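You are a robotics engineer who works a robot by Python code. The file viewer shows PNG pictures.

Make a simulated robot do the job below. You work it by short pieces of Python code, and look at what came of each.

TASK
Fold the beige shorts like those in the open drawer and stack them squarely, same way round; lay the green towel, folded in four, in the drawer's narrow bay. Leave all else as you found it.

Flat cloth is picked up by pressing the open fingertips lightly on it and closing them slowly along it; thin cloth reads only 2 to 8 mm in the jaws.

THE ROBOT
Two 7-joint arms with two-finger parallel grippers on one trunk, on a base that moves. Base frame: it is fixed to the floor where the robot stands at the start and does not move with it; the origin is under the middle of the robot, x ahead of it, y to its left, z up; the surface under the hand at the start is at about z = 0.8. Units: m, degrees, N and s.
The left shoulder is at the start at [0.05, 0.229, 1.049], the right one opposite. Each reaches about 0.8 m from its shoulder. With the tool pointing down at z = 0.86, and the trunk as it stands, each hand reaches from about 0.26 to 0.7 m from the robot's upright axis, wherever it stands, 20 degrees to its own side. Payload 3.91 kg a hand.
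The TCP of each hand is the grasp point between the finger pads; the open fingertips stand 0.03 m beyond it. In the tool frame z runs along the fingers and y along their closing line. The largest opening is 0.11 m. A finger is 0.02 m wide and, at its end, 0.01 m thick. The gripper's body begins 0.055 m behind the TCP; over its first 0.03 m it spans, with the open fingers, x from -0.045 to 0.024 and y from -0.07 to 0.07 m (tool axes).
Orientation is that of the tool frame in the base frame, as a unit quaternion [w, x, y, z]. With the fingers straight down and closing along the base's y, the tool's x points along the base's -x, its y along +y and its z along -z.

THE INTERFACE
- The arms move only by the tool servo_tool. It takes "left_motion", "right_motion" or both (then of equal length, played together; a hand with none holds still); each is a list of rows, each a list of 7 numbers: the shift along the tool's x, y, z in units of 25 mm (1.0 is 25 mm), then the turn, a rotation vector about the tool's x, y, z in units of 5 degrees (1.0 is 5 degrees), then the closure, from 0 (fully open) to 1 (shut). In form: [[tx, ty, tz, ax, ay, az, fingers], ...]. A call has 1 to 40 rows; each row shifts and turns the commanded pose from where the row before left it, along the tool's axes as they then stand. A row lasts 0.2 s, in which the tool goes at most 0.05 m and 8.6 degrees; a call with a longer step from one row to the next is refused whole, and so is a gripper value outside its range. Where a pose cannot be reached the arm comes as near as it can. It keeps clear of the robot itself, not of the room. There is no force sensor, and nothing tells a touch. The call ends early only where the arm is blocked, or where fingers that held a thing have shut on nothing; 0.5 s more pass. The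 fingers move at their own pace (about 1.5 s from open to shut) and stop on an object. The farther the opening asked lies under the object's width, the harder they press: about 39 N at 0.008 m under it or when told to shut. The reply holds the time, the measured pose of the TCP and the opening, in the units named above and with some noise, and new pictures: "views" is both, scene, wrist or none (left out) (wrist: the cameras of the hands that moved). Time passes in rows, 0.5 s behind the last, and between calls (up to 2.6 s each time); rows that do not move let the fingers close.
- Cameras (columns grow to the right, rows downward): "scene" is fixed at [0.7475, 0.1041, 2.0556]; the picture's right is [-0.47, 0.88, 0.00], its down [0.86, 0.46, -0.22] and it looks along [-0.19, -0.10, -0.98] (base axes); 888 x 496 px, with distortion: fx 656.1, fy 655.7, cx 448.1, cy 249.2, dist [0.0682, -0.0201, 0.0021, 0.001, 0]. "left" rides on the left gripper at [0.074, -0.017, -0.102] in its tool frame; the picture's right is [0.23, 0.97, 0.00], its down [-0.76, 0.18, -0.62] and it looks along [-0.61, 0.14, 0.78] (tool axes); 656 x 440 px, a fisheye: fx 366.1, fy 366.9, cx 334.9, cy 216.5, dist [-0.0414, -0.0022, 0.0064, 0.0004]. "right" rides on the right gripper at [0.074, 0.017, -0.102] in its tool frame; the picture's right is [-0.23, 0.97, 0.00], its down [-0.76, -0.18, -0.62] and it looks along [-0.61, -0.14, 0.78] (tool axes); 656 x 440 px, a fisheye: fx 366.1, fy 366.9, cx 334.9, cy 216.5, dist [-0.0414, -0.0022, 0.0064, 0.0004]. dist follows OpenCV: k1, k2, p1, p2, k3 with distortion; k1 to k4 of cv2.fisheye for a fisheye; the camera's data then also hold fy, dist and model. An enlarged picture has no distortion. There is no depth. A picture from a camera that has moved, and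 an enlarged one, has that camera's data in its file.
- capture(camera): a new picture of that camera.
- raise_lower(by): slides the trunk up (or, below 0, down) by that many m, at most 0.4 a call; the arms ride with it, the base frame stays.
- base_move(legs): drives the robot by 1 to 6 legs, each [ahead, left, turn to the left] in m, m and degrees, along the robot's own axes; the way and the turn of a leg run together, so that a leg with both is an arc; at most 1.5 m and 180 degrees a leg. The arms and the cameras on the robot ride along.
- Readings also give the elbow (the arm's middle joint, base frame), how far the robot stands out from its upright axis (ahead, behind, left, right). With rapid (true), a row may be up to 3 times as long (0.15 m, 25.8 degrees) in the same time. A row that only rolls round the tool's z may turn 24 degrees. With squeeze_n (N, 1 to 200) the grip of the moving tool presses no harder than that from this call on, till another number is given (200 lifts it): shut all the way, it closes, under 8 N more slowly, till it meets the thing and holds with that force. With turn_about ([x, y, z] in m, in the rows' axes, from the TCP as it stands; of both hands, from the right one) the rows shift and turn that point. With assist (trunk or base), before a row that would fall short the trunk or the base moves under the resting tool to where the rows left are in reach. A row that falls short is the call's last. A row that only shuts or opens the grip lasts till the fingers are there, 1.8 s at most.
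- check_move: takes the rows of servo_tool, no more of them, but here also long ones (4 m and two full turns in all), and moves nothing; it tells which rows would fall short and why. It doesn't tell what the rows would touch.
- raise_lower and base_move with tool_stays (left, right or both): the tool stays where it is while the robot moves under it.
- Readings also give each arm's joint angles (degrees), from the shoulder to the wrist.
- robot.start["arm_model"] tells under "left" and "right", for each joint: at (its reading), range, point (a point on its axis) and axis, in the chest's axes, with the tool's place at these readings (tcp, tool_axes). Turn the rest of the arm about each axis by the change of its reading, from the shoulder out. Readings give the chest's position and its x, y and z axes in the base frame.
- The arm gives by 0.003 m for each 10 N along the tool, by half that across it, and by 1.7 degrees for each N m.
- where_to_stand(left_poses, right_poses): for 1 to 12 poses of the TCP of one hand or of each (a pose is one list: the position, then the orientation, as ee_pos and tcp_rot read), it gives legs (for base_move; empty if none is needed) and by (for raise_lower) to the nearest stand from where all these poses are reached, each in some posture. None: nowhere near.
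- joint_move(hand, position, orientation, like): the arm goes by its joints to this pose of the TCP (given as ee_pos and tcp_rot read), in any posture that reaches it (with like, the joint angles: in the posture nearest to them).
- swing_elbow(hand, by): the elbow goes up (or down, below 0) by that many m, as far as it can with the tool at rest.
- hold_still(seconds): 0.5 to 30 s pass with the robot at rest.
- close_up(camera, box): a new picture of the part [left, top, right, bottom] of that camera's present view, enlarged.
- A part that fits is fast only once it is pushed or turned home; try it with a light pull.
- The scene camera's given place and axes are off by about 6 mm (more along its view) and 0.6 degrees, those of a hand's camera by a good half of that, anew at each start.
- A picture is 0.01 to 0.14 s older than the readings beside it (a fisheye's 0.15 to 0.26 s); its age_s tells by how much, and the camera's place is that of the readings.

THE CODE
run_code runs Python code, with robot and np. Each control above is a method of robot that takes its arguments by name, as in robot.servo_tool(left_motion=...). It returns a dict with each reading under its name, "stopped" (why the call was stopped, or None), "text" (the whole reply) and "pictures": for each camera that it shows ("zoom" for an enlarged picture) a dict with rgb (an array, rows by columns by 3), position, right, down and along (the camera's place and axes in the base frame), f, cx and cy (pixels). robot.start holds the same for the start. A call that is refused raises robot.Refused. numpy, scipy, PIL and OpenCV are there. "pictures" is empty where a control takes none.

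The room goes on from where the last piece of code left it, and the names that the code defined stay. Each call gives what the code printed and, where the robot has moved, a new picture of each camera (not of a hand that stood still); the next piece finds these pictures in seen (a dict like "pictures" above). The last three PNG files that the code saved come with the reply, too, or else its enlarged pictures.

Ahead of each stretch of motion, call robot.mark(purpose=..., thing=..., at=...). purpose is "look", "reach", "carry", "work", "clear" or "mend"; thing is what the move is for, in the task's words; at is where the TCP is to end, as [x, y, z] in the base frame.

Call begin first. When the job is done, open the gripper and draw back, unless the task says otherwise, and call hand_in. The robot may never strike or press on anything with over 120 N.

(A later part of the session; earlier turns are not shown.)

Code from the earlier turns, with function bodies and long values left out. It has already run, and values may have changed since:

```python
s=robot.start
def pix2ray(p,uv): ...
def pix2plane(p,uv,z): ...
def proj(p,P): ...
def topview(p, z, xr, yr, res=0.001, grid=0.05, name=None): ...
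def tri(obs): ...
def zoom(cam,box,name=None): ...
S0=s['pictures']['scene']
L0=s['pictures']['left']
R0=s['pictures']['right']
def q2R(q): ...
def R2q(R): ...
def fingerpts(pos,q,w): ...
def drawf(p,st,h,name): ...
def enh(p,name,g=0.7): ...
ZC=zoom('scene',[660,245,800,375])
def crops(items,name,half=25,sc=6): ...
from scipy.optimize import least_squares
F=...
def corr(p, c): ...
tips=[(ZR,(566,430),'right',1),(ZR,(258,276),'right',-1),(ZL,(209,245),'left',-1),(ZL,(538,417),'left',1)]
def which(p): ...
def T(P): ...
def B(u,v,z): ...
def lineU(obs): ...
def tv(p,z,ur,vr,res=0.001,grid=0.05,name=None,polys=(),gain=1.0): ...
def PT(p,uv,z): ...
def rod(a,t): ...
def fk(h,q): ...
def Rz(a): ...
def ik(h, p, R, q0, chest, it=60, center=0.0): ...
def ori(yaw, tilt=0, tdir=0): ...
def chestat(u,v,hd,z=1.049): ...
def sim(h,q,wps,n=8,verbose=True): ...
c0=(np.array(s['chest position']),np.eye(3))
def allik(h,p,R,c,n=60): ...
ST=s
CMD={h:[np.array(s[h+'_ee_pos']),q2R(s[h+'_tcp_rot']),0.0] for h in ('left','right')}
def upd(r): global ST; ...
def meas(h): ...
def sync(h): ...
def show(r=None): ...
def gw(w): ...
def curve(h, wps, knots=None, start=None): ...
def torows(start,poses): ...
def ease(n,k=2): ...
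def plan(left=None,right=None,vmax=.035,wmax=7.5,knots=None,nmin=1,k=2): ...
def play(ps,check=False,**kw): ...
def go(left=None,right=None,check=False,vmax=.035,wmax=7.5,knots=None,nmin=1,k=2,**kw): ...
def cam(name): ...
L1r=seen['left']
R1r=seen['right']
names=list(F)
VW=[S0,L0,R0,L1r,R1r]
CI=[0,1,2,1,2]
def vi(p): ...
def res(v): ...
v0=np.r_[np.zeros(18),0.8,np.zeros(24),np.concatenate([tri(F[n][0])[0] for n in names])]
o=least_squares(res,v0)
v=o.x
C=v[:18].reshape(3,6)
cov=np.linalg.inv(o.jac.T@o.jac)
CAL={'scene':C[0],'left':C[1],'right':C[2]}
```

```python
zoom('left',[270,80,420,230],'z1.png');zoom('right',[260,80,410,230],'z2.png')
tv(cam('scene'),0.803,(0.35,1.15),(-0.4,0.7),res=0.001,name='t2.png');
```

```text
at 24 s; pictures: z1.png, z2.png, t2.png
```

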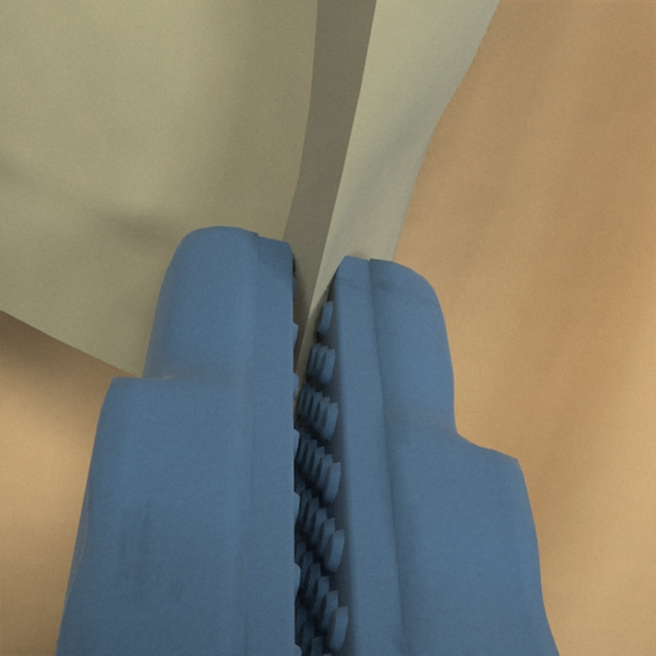

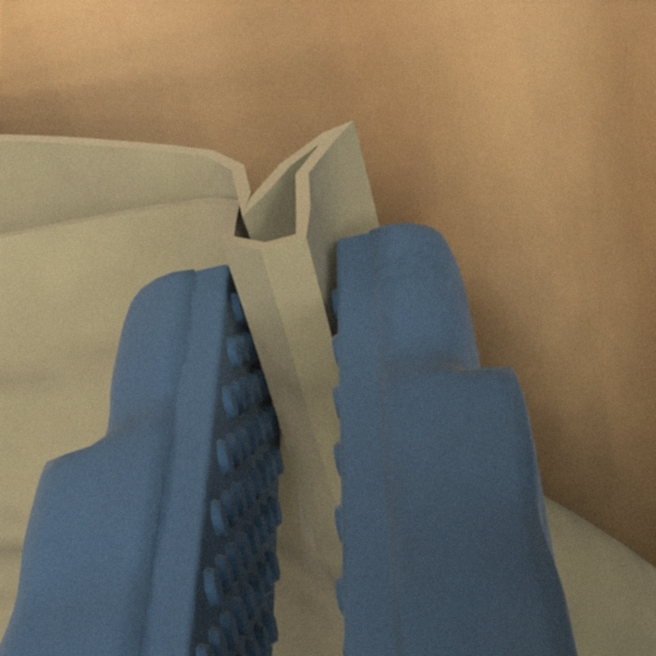

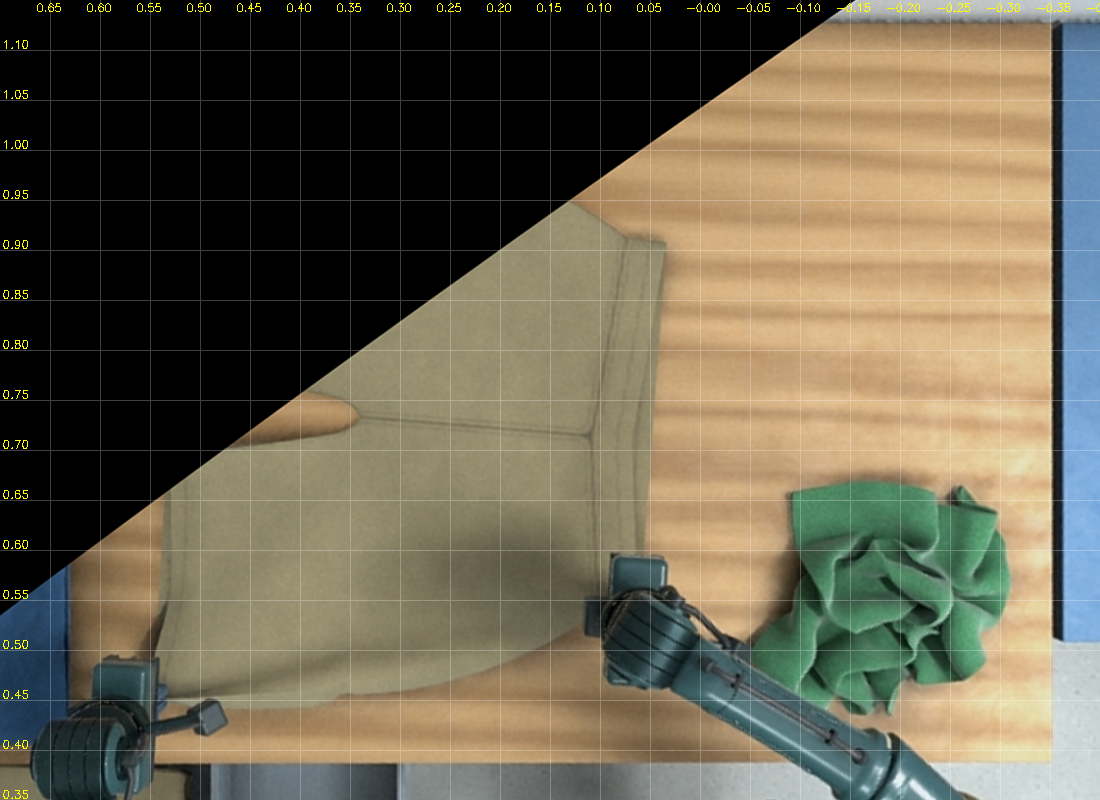

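```python
robot.mark(purpose='work',thing='beige shorts, lift near leg and draw closer',at=list(B(.345,.50,1.09)))
L=[(B(.41,.52,.96),ori(88),1.),(B(.345,.503,1.09),ori(90),1.)];R_=[(B(.485,.075,.92),ori(88),1.),(B(.405,.062,.99),ori(90),1.)]
go(left=L,right=R_,knots=[0,.5,1],vmax=.02,check=True)
```

```text
18 rows: every row is in reach
at 24 s; pictures: scene
```

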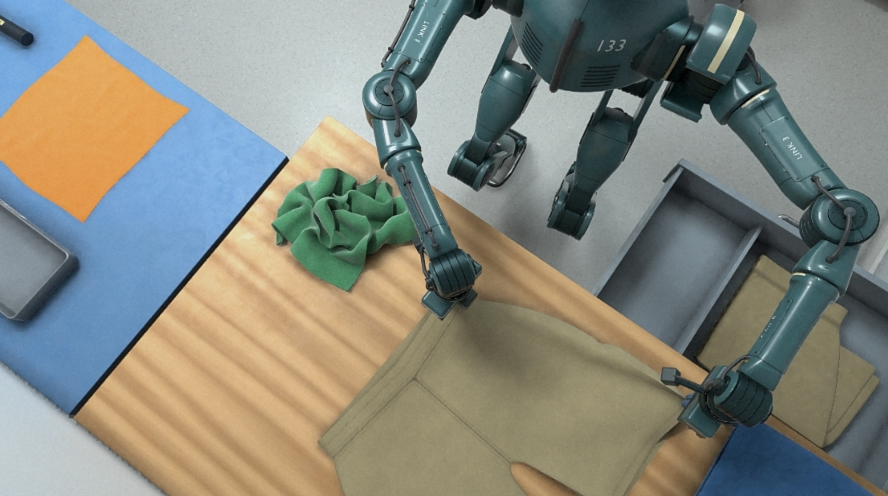

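```python
go(left=L,right=R_,knots=[0,.5,1],vmax=.02);show()
tv(cam('scene'),0.803,(0.25,1.05),(-0.4,0.7),res=0.001,name='t2.png');
```

```text
t 28.0 stopped None base [0.0005, 0.001, -0.3] chest z 1.0497 out [0.47, 0.3, 0.57, 0.34]
  left [0.3445 0.503  1.0903] err mm [-0.5  0.   0.3] deg 0.2 w 0.0024 [140.2, 68.0, -113.3, 84.1, -74.5, 115.3, -81.5] elb [0.08 0.52 1.15]
  right [0.4051 0.0622 0.9897] err mm [ 0.1  0.2 -0.3] deg 0.3 w 0.0088 [103.5, 12.7, -82.5, 92.2, 103.9, -99.9, -1.1] elb [ 0.38 -0.23  1.12]
at 28 s; pictures: scene, right, left, t2.png
```

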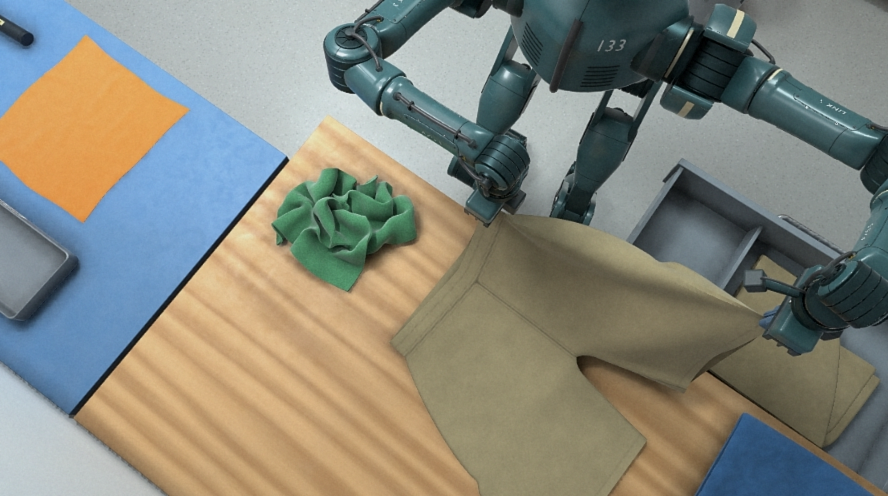

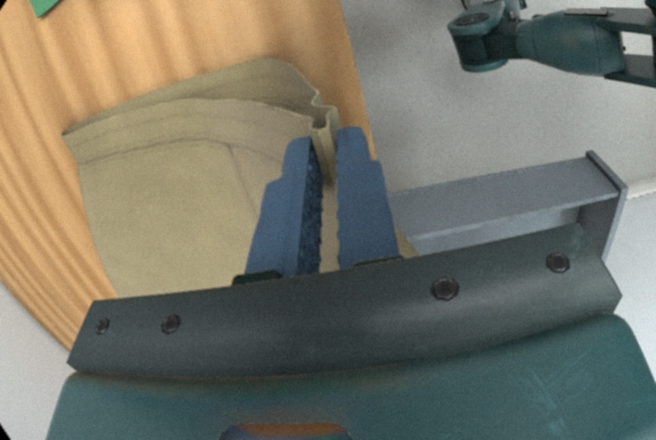

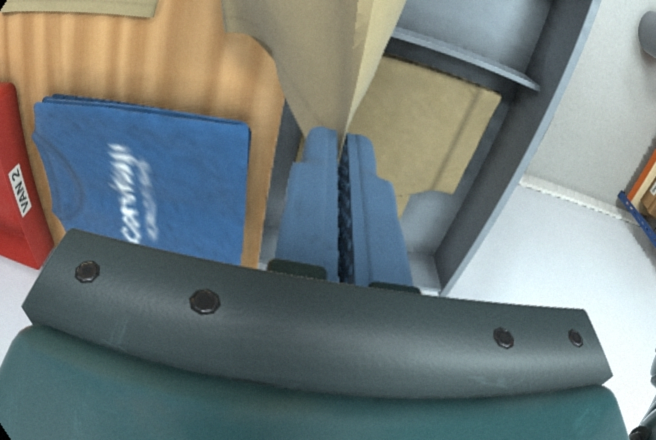

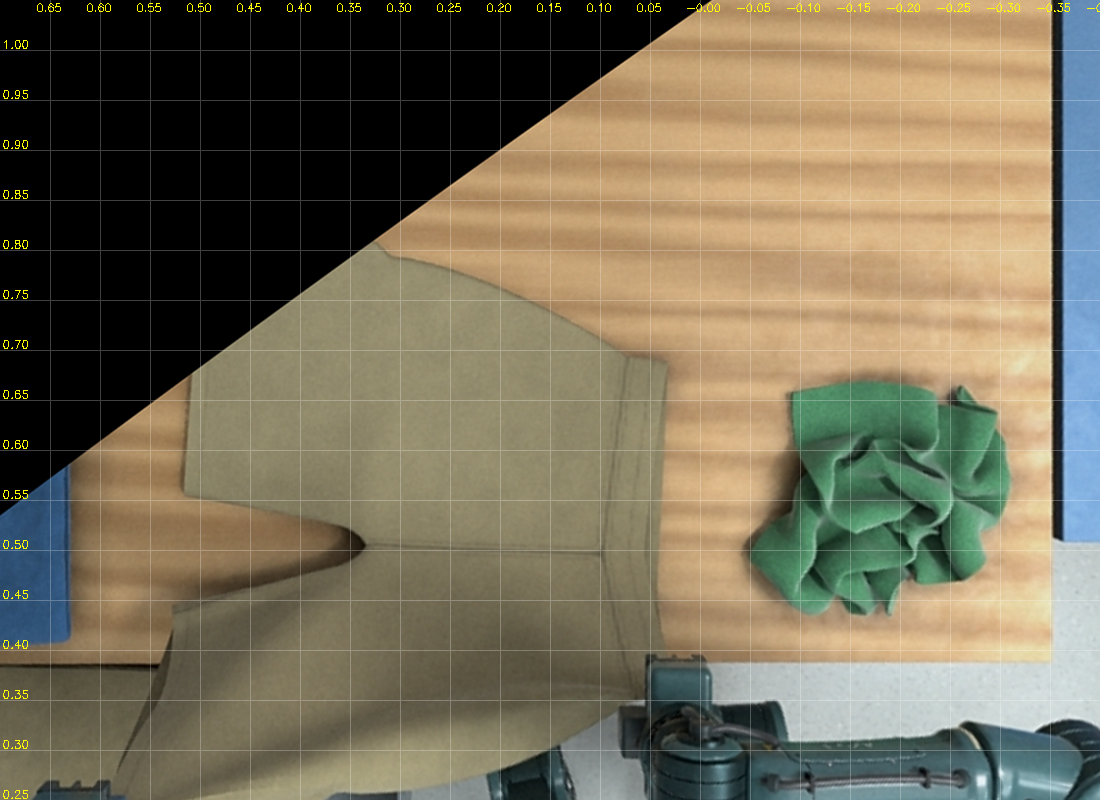

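```python
S2=cam('scene');L2=cam('left');R2=cam('right')
print('far waist, band, notch, hem inner, hem out-of-view, crotch, seam',PT(S2,[(391,342),(406,358),(479,482),(646,441),(606,494),(578,358),(476,282)],.803))
print('far hem by left cam',PT(L2,[(153,16),(12,11)],.803))
print('knee',[T(tri([(S2,a),(R2,b)])[0]) for a,b in (((562,232),(468,68)),((583,236),(462,25)))])
c1=chestat(.16,.055,-8)
for h,wp in (('left',[(B(.52,.5,1.05),ori(85)),(B(.70,.49,.93),ori(85)),(B(.81,.48,.85),ori(85,10))]),('right',[(B(.56,.06,.97),ori(85)),(B(.67,.055,.85),ori(85))])):
    sim(h,ST[h+'_joint angles'],[(CMD[h][0],CMD[h][1],c0)]+[(a,b,c1) for a,b in wp])
print(robot.where_to_stand(left_poses=[list(B(.81,.48,.85))+R2q(ori(85))],right_poses=[list(B(.67,.055,.85))+R2q(ori(85))])['text'])
zoom('right',[380,0,656,280],'z1.png');
```

```text
far waist, band, notch, hem inner, hem out-of-view, crotch, seam [[0.6865 0.0358 0.803 ]
 [0.6939 0.0767 0.803 ]
 [0.7925 0.313  0.803 ]
 [0.5579 0.5167 0.803 ]
 [0.6763 0.506  0.803 ]
 [0.5051 0.3383 0.803 ]
 [0.4982 0.1001 0.803 ]]
far hem by left cam [[0.5555 0.5077 0.803 ]
 [0.8067 0.49   0.803 ]]
knee [array([0.2183, 0.1755, 0.5363]), array([ 0.0045,  0.2295, -0.0802])]
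left [0.52 0.5  1.05] [ 167.   80. -142.   98.  -76.  112.  -72.] err 0.060 0.4 worst 0.060 elbow [0.31 0.57 1.11]
left [0.7  0.49 0.93] [ 116.   68. -114.   74.  -81.   93.  -83.] err 0.000 0.0 worst 0.036 elbow [0.4  0.53 1.1 ]
left [0.81 0.48 0.85] [  93.   52. -100.   48.  -84.   76.  -92.] err 0.000 0.0 worst 0.000 elbow [0.48 0.48 1.06]
right [0.56 0.06 0.97] [108.   5. -90.  89. 108. -92.  -9.] err 0.000 0.0 worst 0.000 elbow [ 0.47 -0.23  1.15]
right [0.67 0.06 0.85] [ 93.  -4. -98.  61.  97. -85. -29.] err 0.000 0.0 worst 0.000 elbow [ 0.49 -0.18  1.07]
legs: [[0.225, 0.0, 0.0], [0.0, 0.0, -15.0]]
by: 0.0
at 28 s; pictures: scene, z1.png
```

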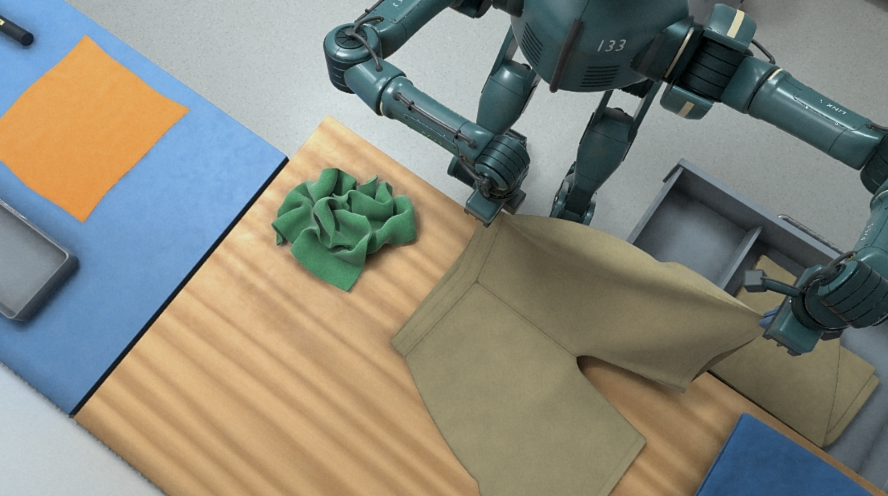

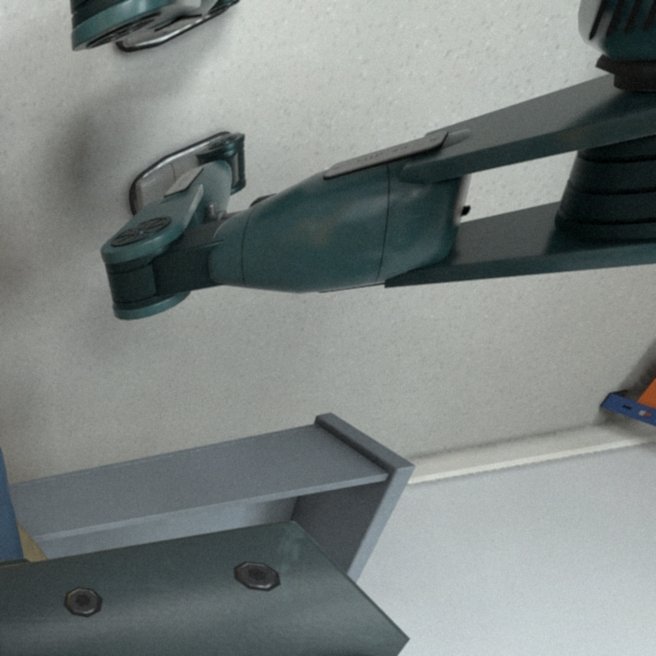

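```python
robot.mark(purpose='work',thing='beige shorts, fold leg over leg',at=list(B(.78,.478,.85)))
upd(robot.base_move(legs=[[0.168,0.04,-9]]));sync('left');sync('right');show()
tv(cam('scene'),0.803,(0.25,1.05),(-0.4,0.7),res=0.001,name='t2.png');
```

```text
t 29.8 stopped None base [0.1684, 0.0308, -8.9] chest z 1.0498 out [0.47, 0.3, 0.57, 0.34]
  left [0.5831 0.4896 1.0899] err mm [0. 0. 0.] deg 0.0 w 0.0024 [140.1, 68.0, -113.2, 84.2, -74.6, 115.3, -81.4] elb [0.32 0.55 1.15]
  right [0.5741 0.0449 0.99  ] err mm [0. 0. 0.] deg 0.0 w 0.0088 [103.5, 12.8, -82.4, 92.2, 103.9, -99.9, -1.1] elb [ 0.5  -0.24  1.12]
at 30 s; pictures: scene, right, left, t2.png
```

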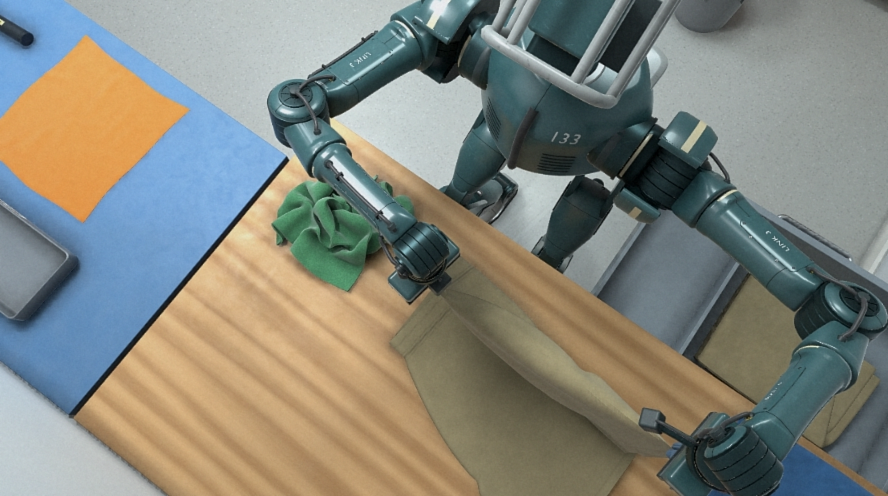

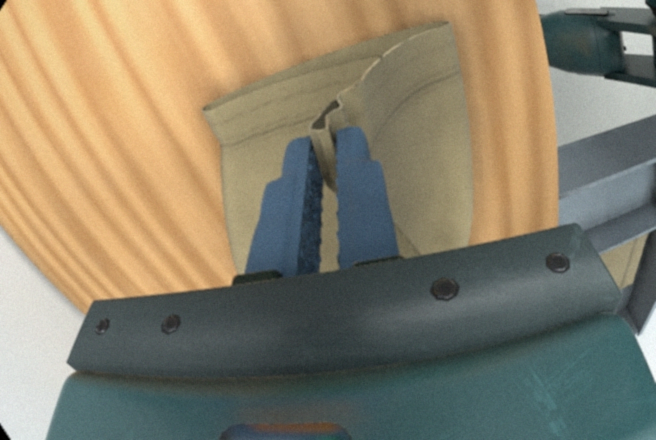

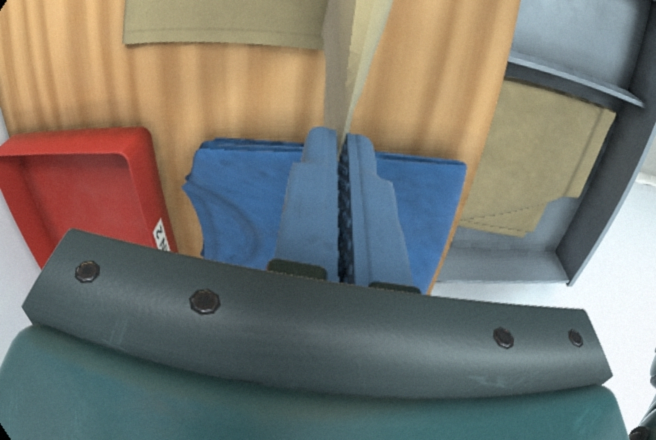

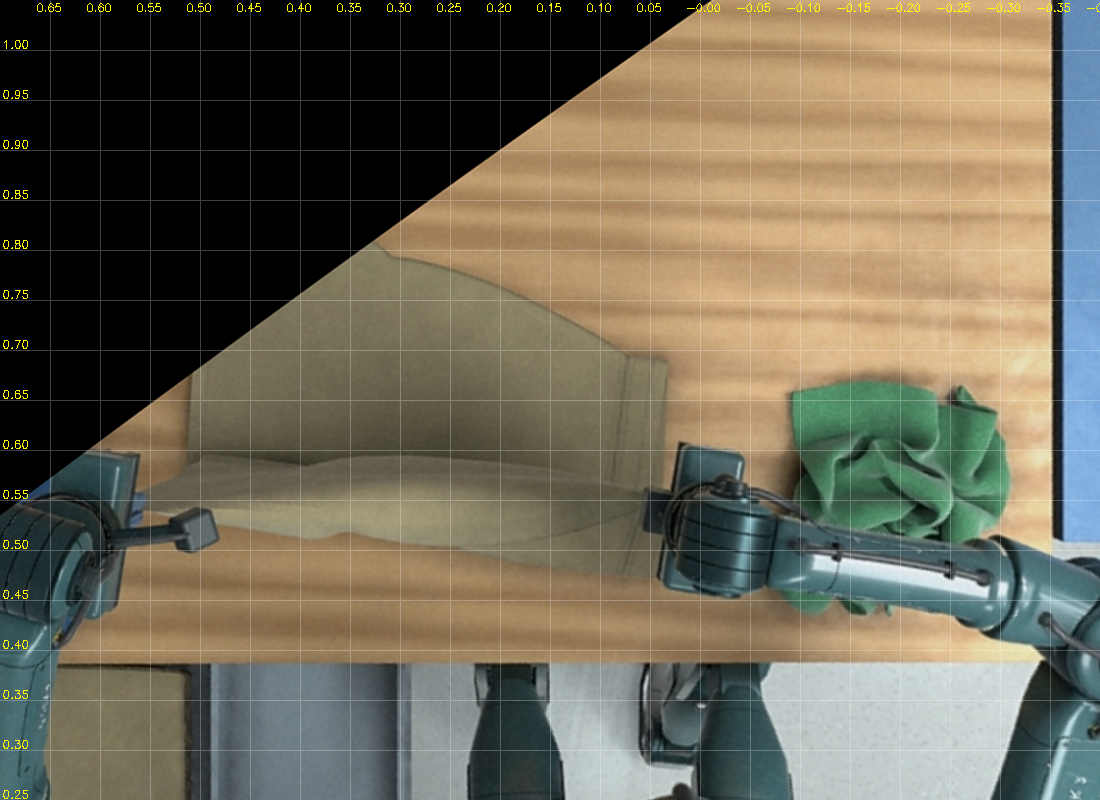

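```python
L3=cam('left');R3=cam('right')
print('far hem outer',PT(L3,[(124,44),(320,50)],.802),'far waist',PT(R3,[(203,108),(222,143),(448,22)],.803))
L=[(B(.68,.482,1.00),ori(83),1.),(B(.755,.476,.905),ori(85),1.),(B(.775,.476,.868),ori(86),1.)]
R_=[(B(.612,.052,.945),ori(83),1.),(B(.64,.056,.89),ori(85),1.),(B(.648,.057,.866),ori(86),1.)]
go(left=L,right=R_,knots=[0,.42,.82,1],vmax=.022,check=True);
```

```text
far hem outer [[0.8369 0.4918 0.802 ]
 [0.6012 0.5087 0.802 ]] far waist [[0.6916 0.0337 0.803 ]
 [0.6937 0.0717 0.803 ]
 [0.4733 0.0431 0.803 ]]
17 rows: every row is in reach
at 32 s; pictures: scene
```

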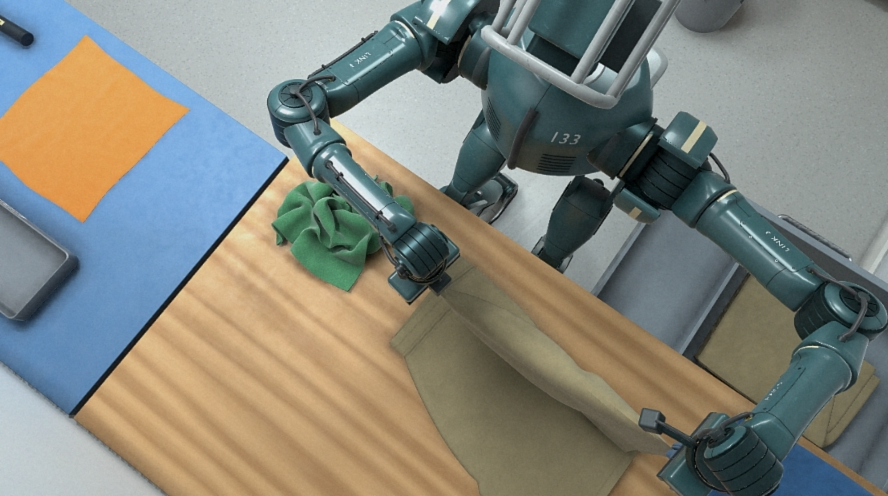

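```python
L=[(B(.685,.484,1.00),ori(83),1.),(B(.762,.481,.905),ori(85),1.),(B(.785,.480,.868),ori(86),1.)]
R_=[(B(.612,.048,.945),ori(83),1.),(B(.64,.05,.89),ori(85),1.),(B(.648,.05,.866),ori(86),1.)]
go(left=L,right=R_,knots=[0,.42,.82,1],vmax=.022);show()
tv(cam('scene'),0.803,(0.25,1.05),(-0.4,0.7),res=0.001,name='t2.png');
```

```text
t 35.5 stopped None base [0.169, 0.0267, -9.0] chest z 1.0492 out [0.67, 0.3, 0.49, 0.32]
  left [0.7855 0.48   0.8685] err mm [ 0.5 -0.   0.5] deg 0.5 w 0.0024 [97.4, 35.3, -114.0, 30.0, -70.2, 85.3, -99.7] elb [0.49 0.43 1.08]
  right [0.6482 0.0503 0.8662] err mm [0.2 0.3 0.2] deg 0.2 w 0.0088 [91.8, 8.7, -91.3, 78.1, 92.0, -89.5, -18.3] elb [ 0.52 -0.22  1.06]
at 36 s; pictures: scene, right, left, t2.png
```

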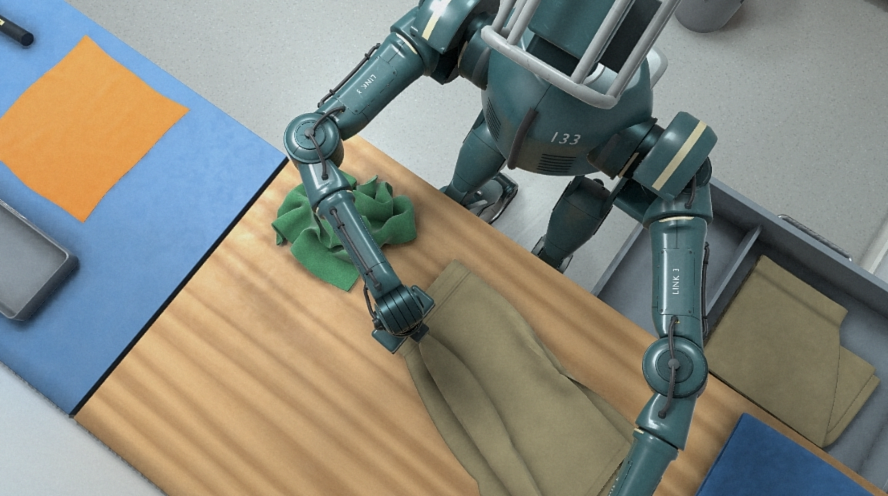

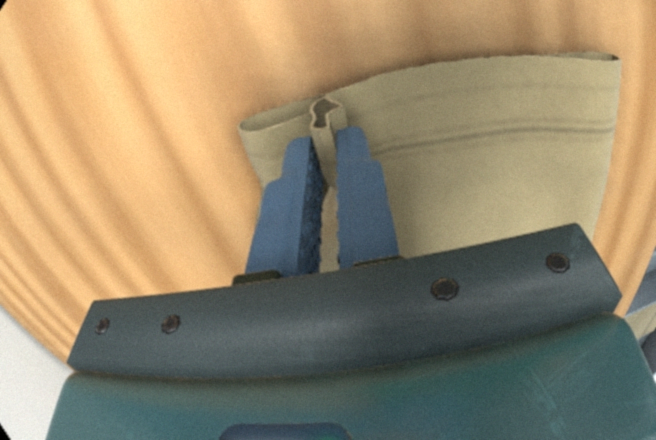

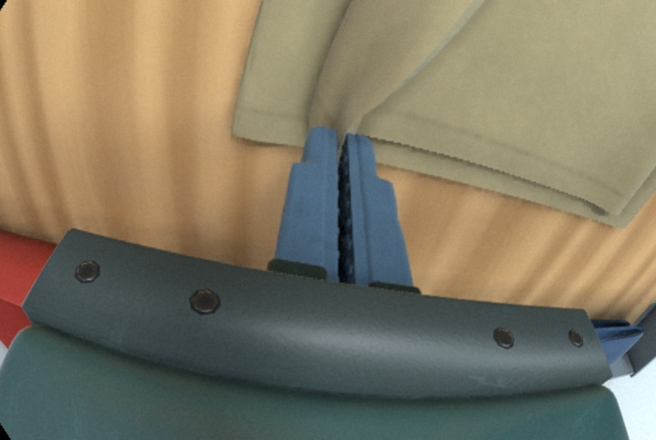

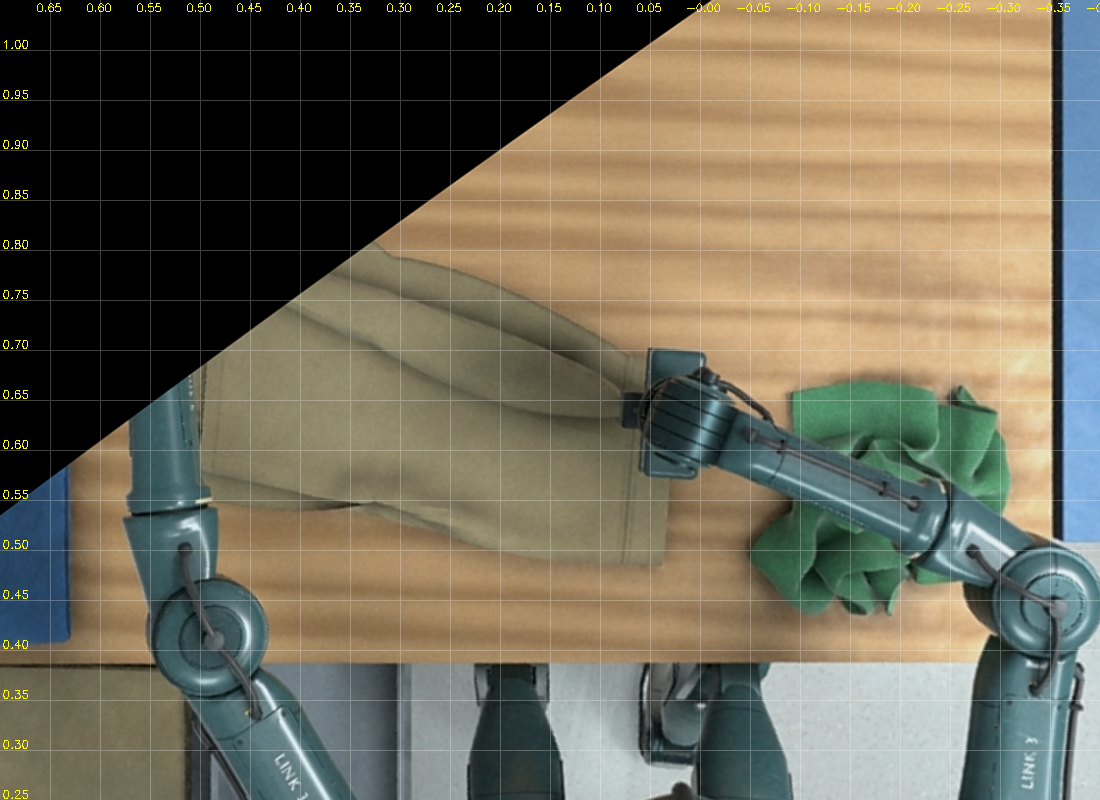

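```python
p=zoom('scene',[380,250,680,496]);enh(p,'z1.png',1.0)
L4=cam('left');R4=cam('right')
tv(L4,.803,(0.45,0.95),(0.3,0.65),res=0.0006,name='t1.png')
p=zoom('right',[220,20,656,260],'z2.png')
```

```text
at 36 s; pictures: z1.png, t1.png, z2.png
```

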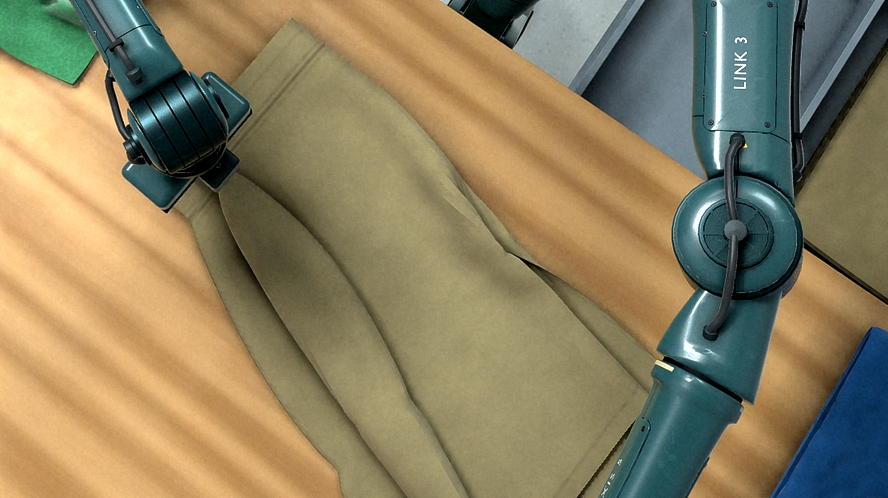

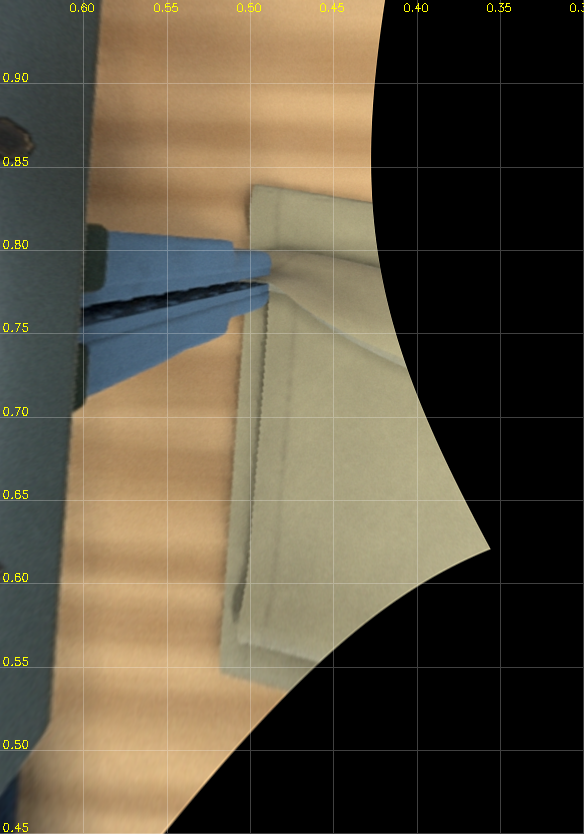

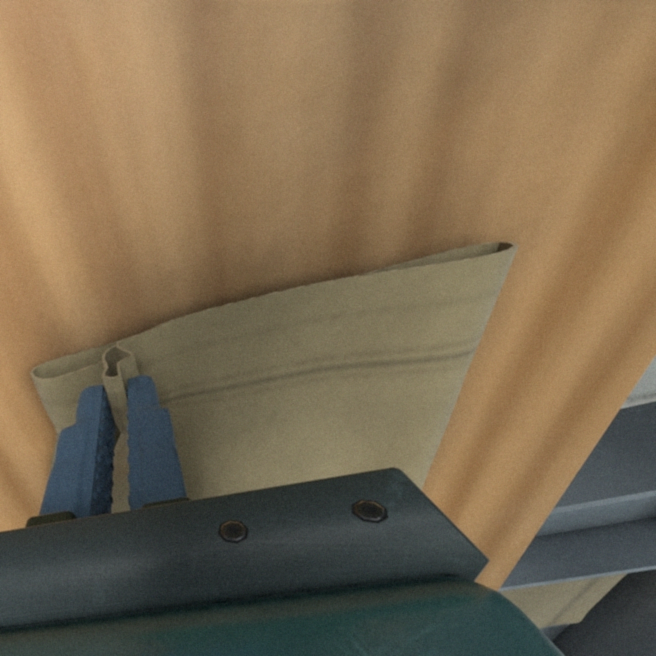

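```python
for z in (.803,.81): print(PT(R4,[(239,125),(620,58)],z))
S4=cam('scene')
print(PT(S4,[(455,260),(390,341)],.805))
print(T(tri([(S4,(455,260)),(R4,(620,58))])[0]))
tv(R4,.803,(0.4,0.8),(-0.05,0.25),res=0.0005,name='t1.png');
```

```text
[[0.6914 0.0348 0.803 ]
 [0.4742 0.045  0.803 ]]
[[0.6886 0.0324 0.81  ]
 [0.4806 0.0422 0.81  ]]
[[0.4867 0.0419 0.805 ]
 [0.6861 0.0334 0.805 ]]
[0.4874 0.0415 0.8156]
at 36 s; pictures: t1.png
```

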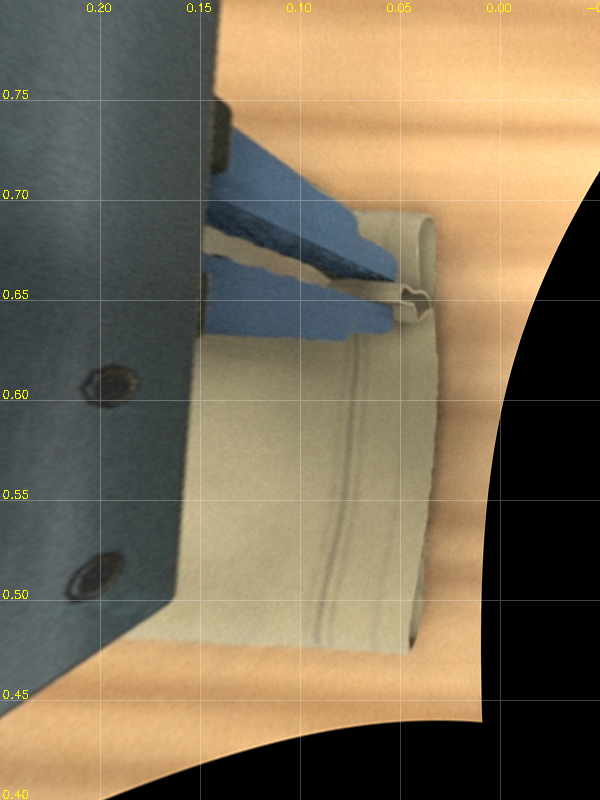

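```python
robot.mark(purpose='clear',thing='beige shorts',at=list(B(.65,.05,.846)))
go(left=[(B(.785,.483,.845),None,1.),(B(.790,.483,.845),None,gw(.04))],right=[(B(.650,.05,.847),None,1.),(B(.655,.05,.847),None,gw(.04))],knots=[0,.45,1],nmin=8,k=0);show()
```

```text
t 37.6 stopped None base [0.169, 0.0267, -9.0] chest z 1.0491 out [0.67, 0.3, 0.5, 0.31]
  left [0.7898 0.4835 0.8452] err mm [-0.2  0.5  0.2] deg 0.2 w 0.0401 [93.0, 31.8, -112.9, 21.7, -69.2, 84.9, -104.0] elb [0.5  0.41 1.06]
  right [0.655  0.0501 0.847 ] err mm [0.  0.1 0. ] deg 0.2 w 0.0398 [89.8, 8.0, -92.0, 76.0, 90.5, -88.0, -19.8] elb [ 0.52 -0.22  1.05]
at 38 s; pictures: scene, right, left
```

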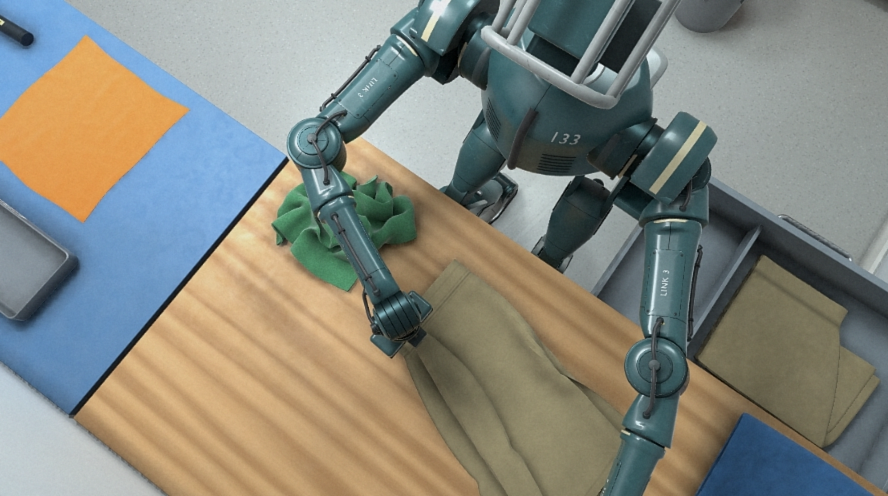

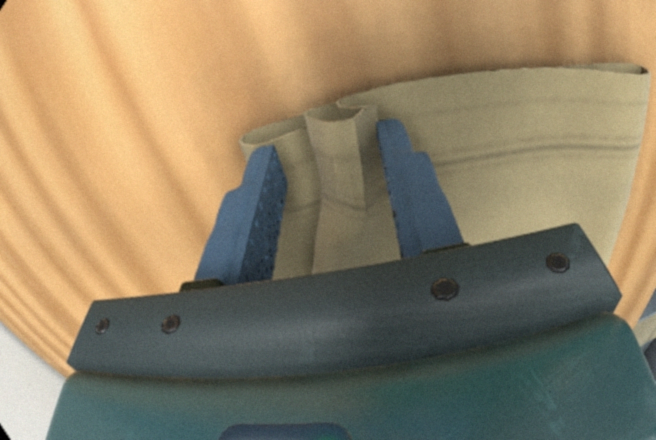

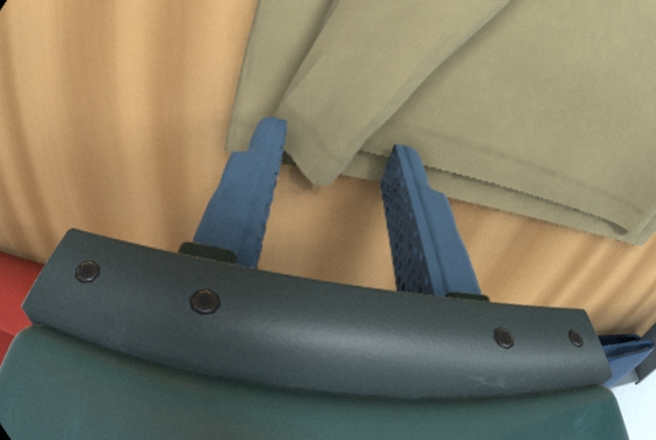

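```python
robot.mark(purpose='clear',thing='beige shorts, brush the edge flat while leaving',at=list(B(.86,.483,.875)))
L=[(B(.845,.481,.853),ori(86,20),gw(.04)),(B(.862,.478,.872),ori(86,25),gw(.04))]
R_=[(B(.695,.052,.849),ori(86),gw(.04)),(B(.715,.052,.87),ori(86),gw(.04))]
go(left=L,right=R_,knots=[0,.7,1],vmax=.015,check=True)
go(left=L,right=R_,knots=[0,.7,1],vmax=.015);show()
```

```text
8 rows: every row is in reach
t 40.3 stopped None base [0.169, 0.0267, -9.0] chest z 1.0492 out [0.73, 0.3, 0.5, 0.3]
  left [0.8613 0.479  0.8719] err mm [-0.7  1.  -0.1] deg 0.1 w 0.0401 [95.2, 37.3, -109.3, 32.9, -72.0, 59.9, -98.8] elb [0.48 0.44 1.07]
  right [0.7151 0.0529 0.8698] err mm [ 0.1  0.9 -0.2] deg 0.2 w 0.0398 [91.2, 0.2, -89.9, 54.7, 90.9, -90.8, -33.2] elb [ 0.52 -0.17  1.05]
at 40 s; pictures: scene, right, left
```

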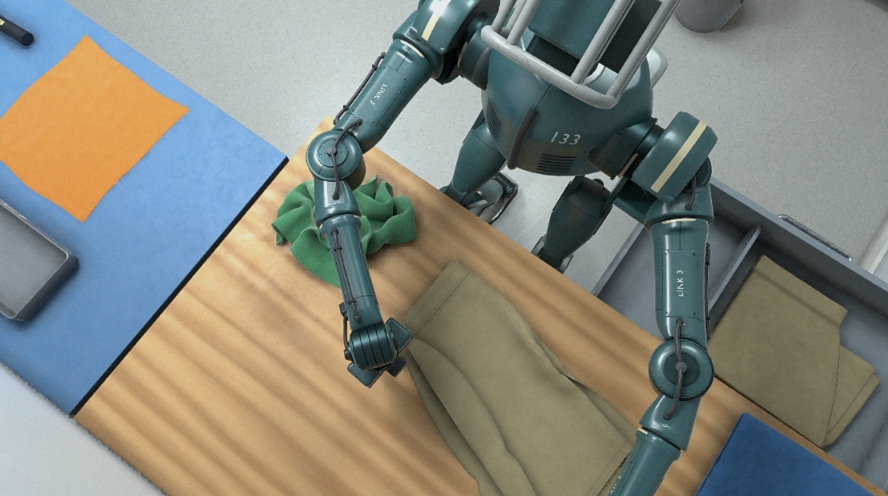

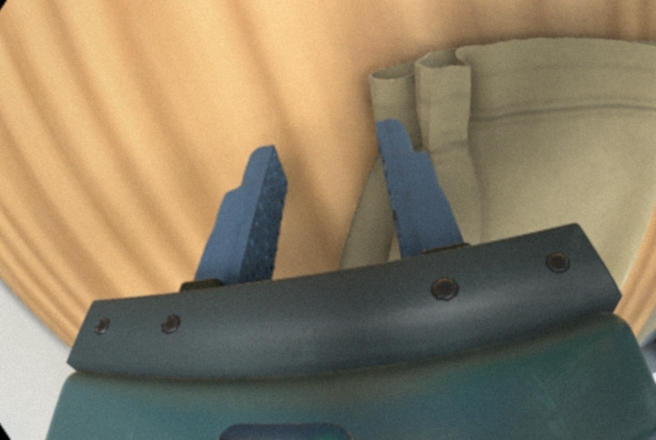

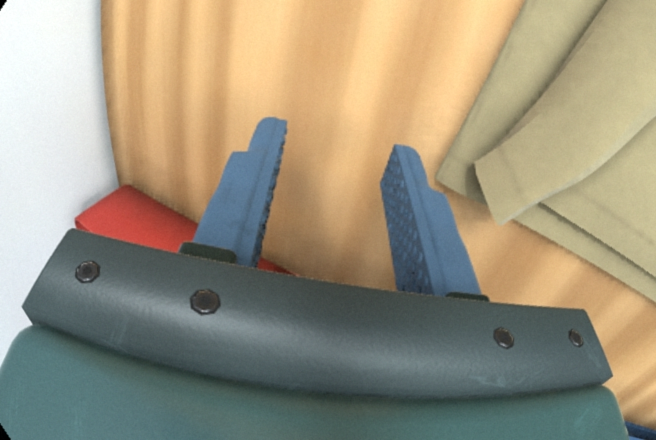

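```python
p=zoom('scene',[390,310,570,496]);enh(p,'z1.png',1.0);Z5=corr(p,CAL['scene'])
S5=cam('scene');L5=cam('left');R5=cam('right')
tv(S5,0.812,(0.45,0.9),(-0.05,0.6),res=0.0006,name='t2.png');
p=zoom('left',[420,0,656,240]);enh(p,'z2.png',1.0);ZL5=corr(p,CAL['left'])
```

```text
at 40 s; pictures: z1.png, t2.png, z2.png
```

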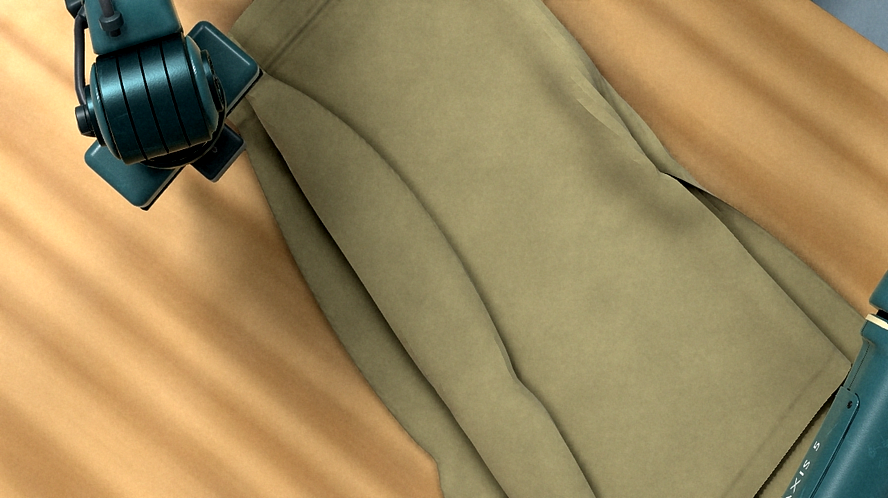

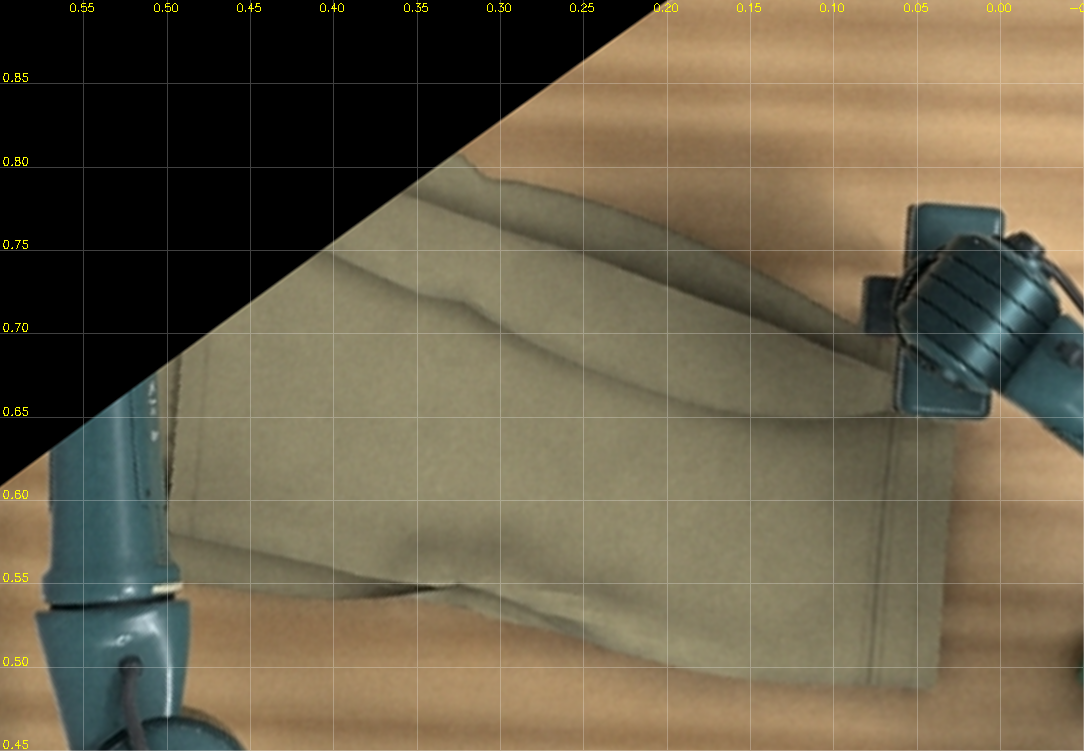

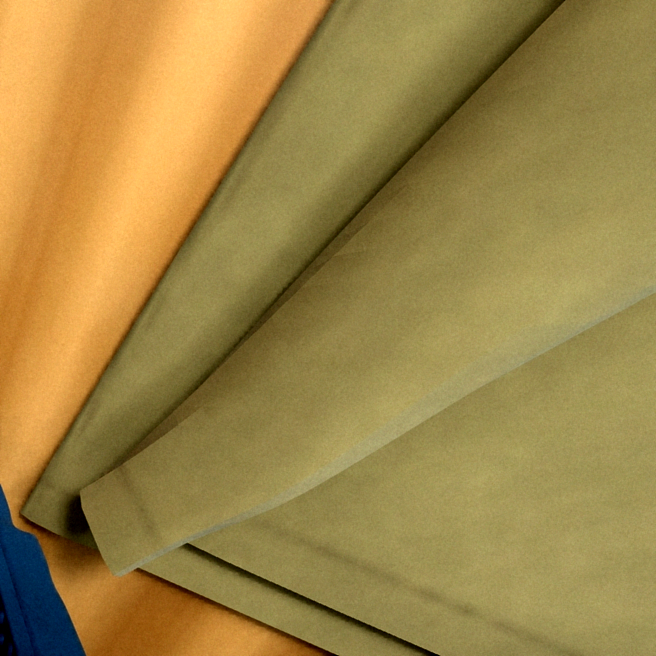

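```python
robot.mark(purpose='mend',thing='beige shorts, turned-back side edge',at=list(B(.662,.284,.838)))
L=[(B(.79,.41,.905),ori(115,12),gw(.07)),(B(.675,.295,.89),ori(157),0.),(B(.662,.284,.85),ori(162),0.)]
R_=[(B(.66,.03,.91),ori(60),gw(.05)),(B(.53,.0,.93),ori(10),gw(.05)),(B(.505,.01,.92),ori(0),gw(.05))]
go(left=L,right=R_,knots=[0,.35,.82,1],check=True)
go(left=L,right=R_,knots=[0,.35,.82,1]);show()
```

```text
17 rows: every row is in reach
t 44.2 stopped None base [0.169, 0.0267, -9.0] chest z 1.0507 out [0.59, 0.3, 0.51, 0.38]
  left [0.6611 0.2846 0.85  ] err mm [-0.9  0.6  0. ] deg 0.3 w 0.1088 [111.9, 45.0, -122.8, 95.4, -75.8, 72.3, 27.7] elb [0.45 0.48 1.13]
  right [0.5049 0.0109 0.9198] err mm [-0.1  0.9 -0.2] deg 0.3 w 0.0496 [100.4, 21.9, -89.0, 115.4, 100.6, -90.4, 91.8] elb [ 0.49 -0.29  1.1 ]
at 44 s; pictures: scene, right, left
```

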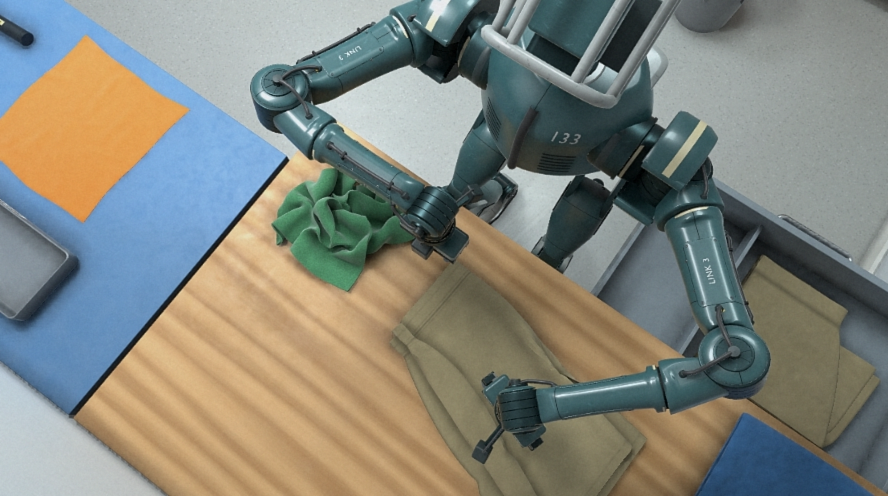

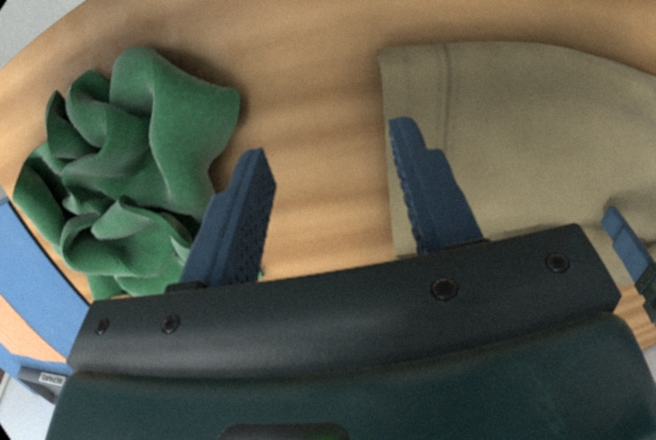

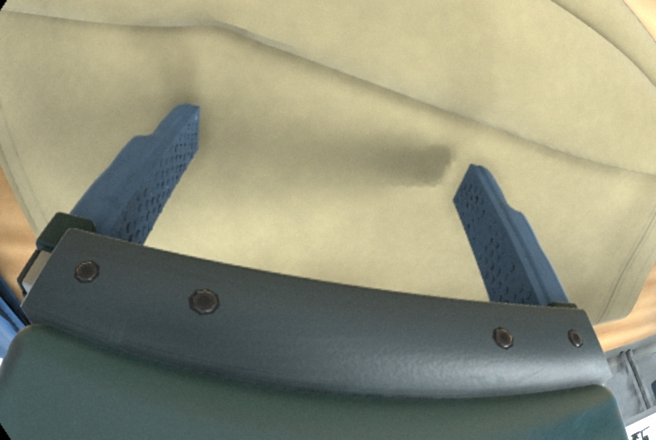

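```python
robot.mark(purpose='mend',thing='beige shorts, sweep the side edge flat',at=list(B(.74,.258,.8365)))
go(left=[(B(.664,.283,.8365),ori(162),0.),(B(.74,.258,.8365),ori(162),0.)],knots=[0,.25,1],vmax=.012);show()
```

```text
t 47.8 stopped None base [0.169, 0.0267, -9.0] chest z 1.0506 out [0.67, 0.3, 0.45, 0.38]
  left [0.7392 0.2582 0.836 ] err mm [-0.8  0.2 -0.5] deg 0.4 w 0.1088 [103.3, 31.4, -118.7, 71.5, -71.9, 73.8, 18.4] elb [0.49 0.41 1.1 ]
  right [0.505  0.011  0.9199] err mm [-0.   1.  -0.1] deg 0.3 w 0.0496 [100.4, 22.0, -88.9, 115.4, 100.7, -90.4, 91.6] elb [ 0.49 -0.29  1.1 ]
at 48 s; pictures: scene, left
```

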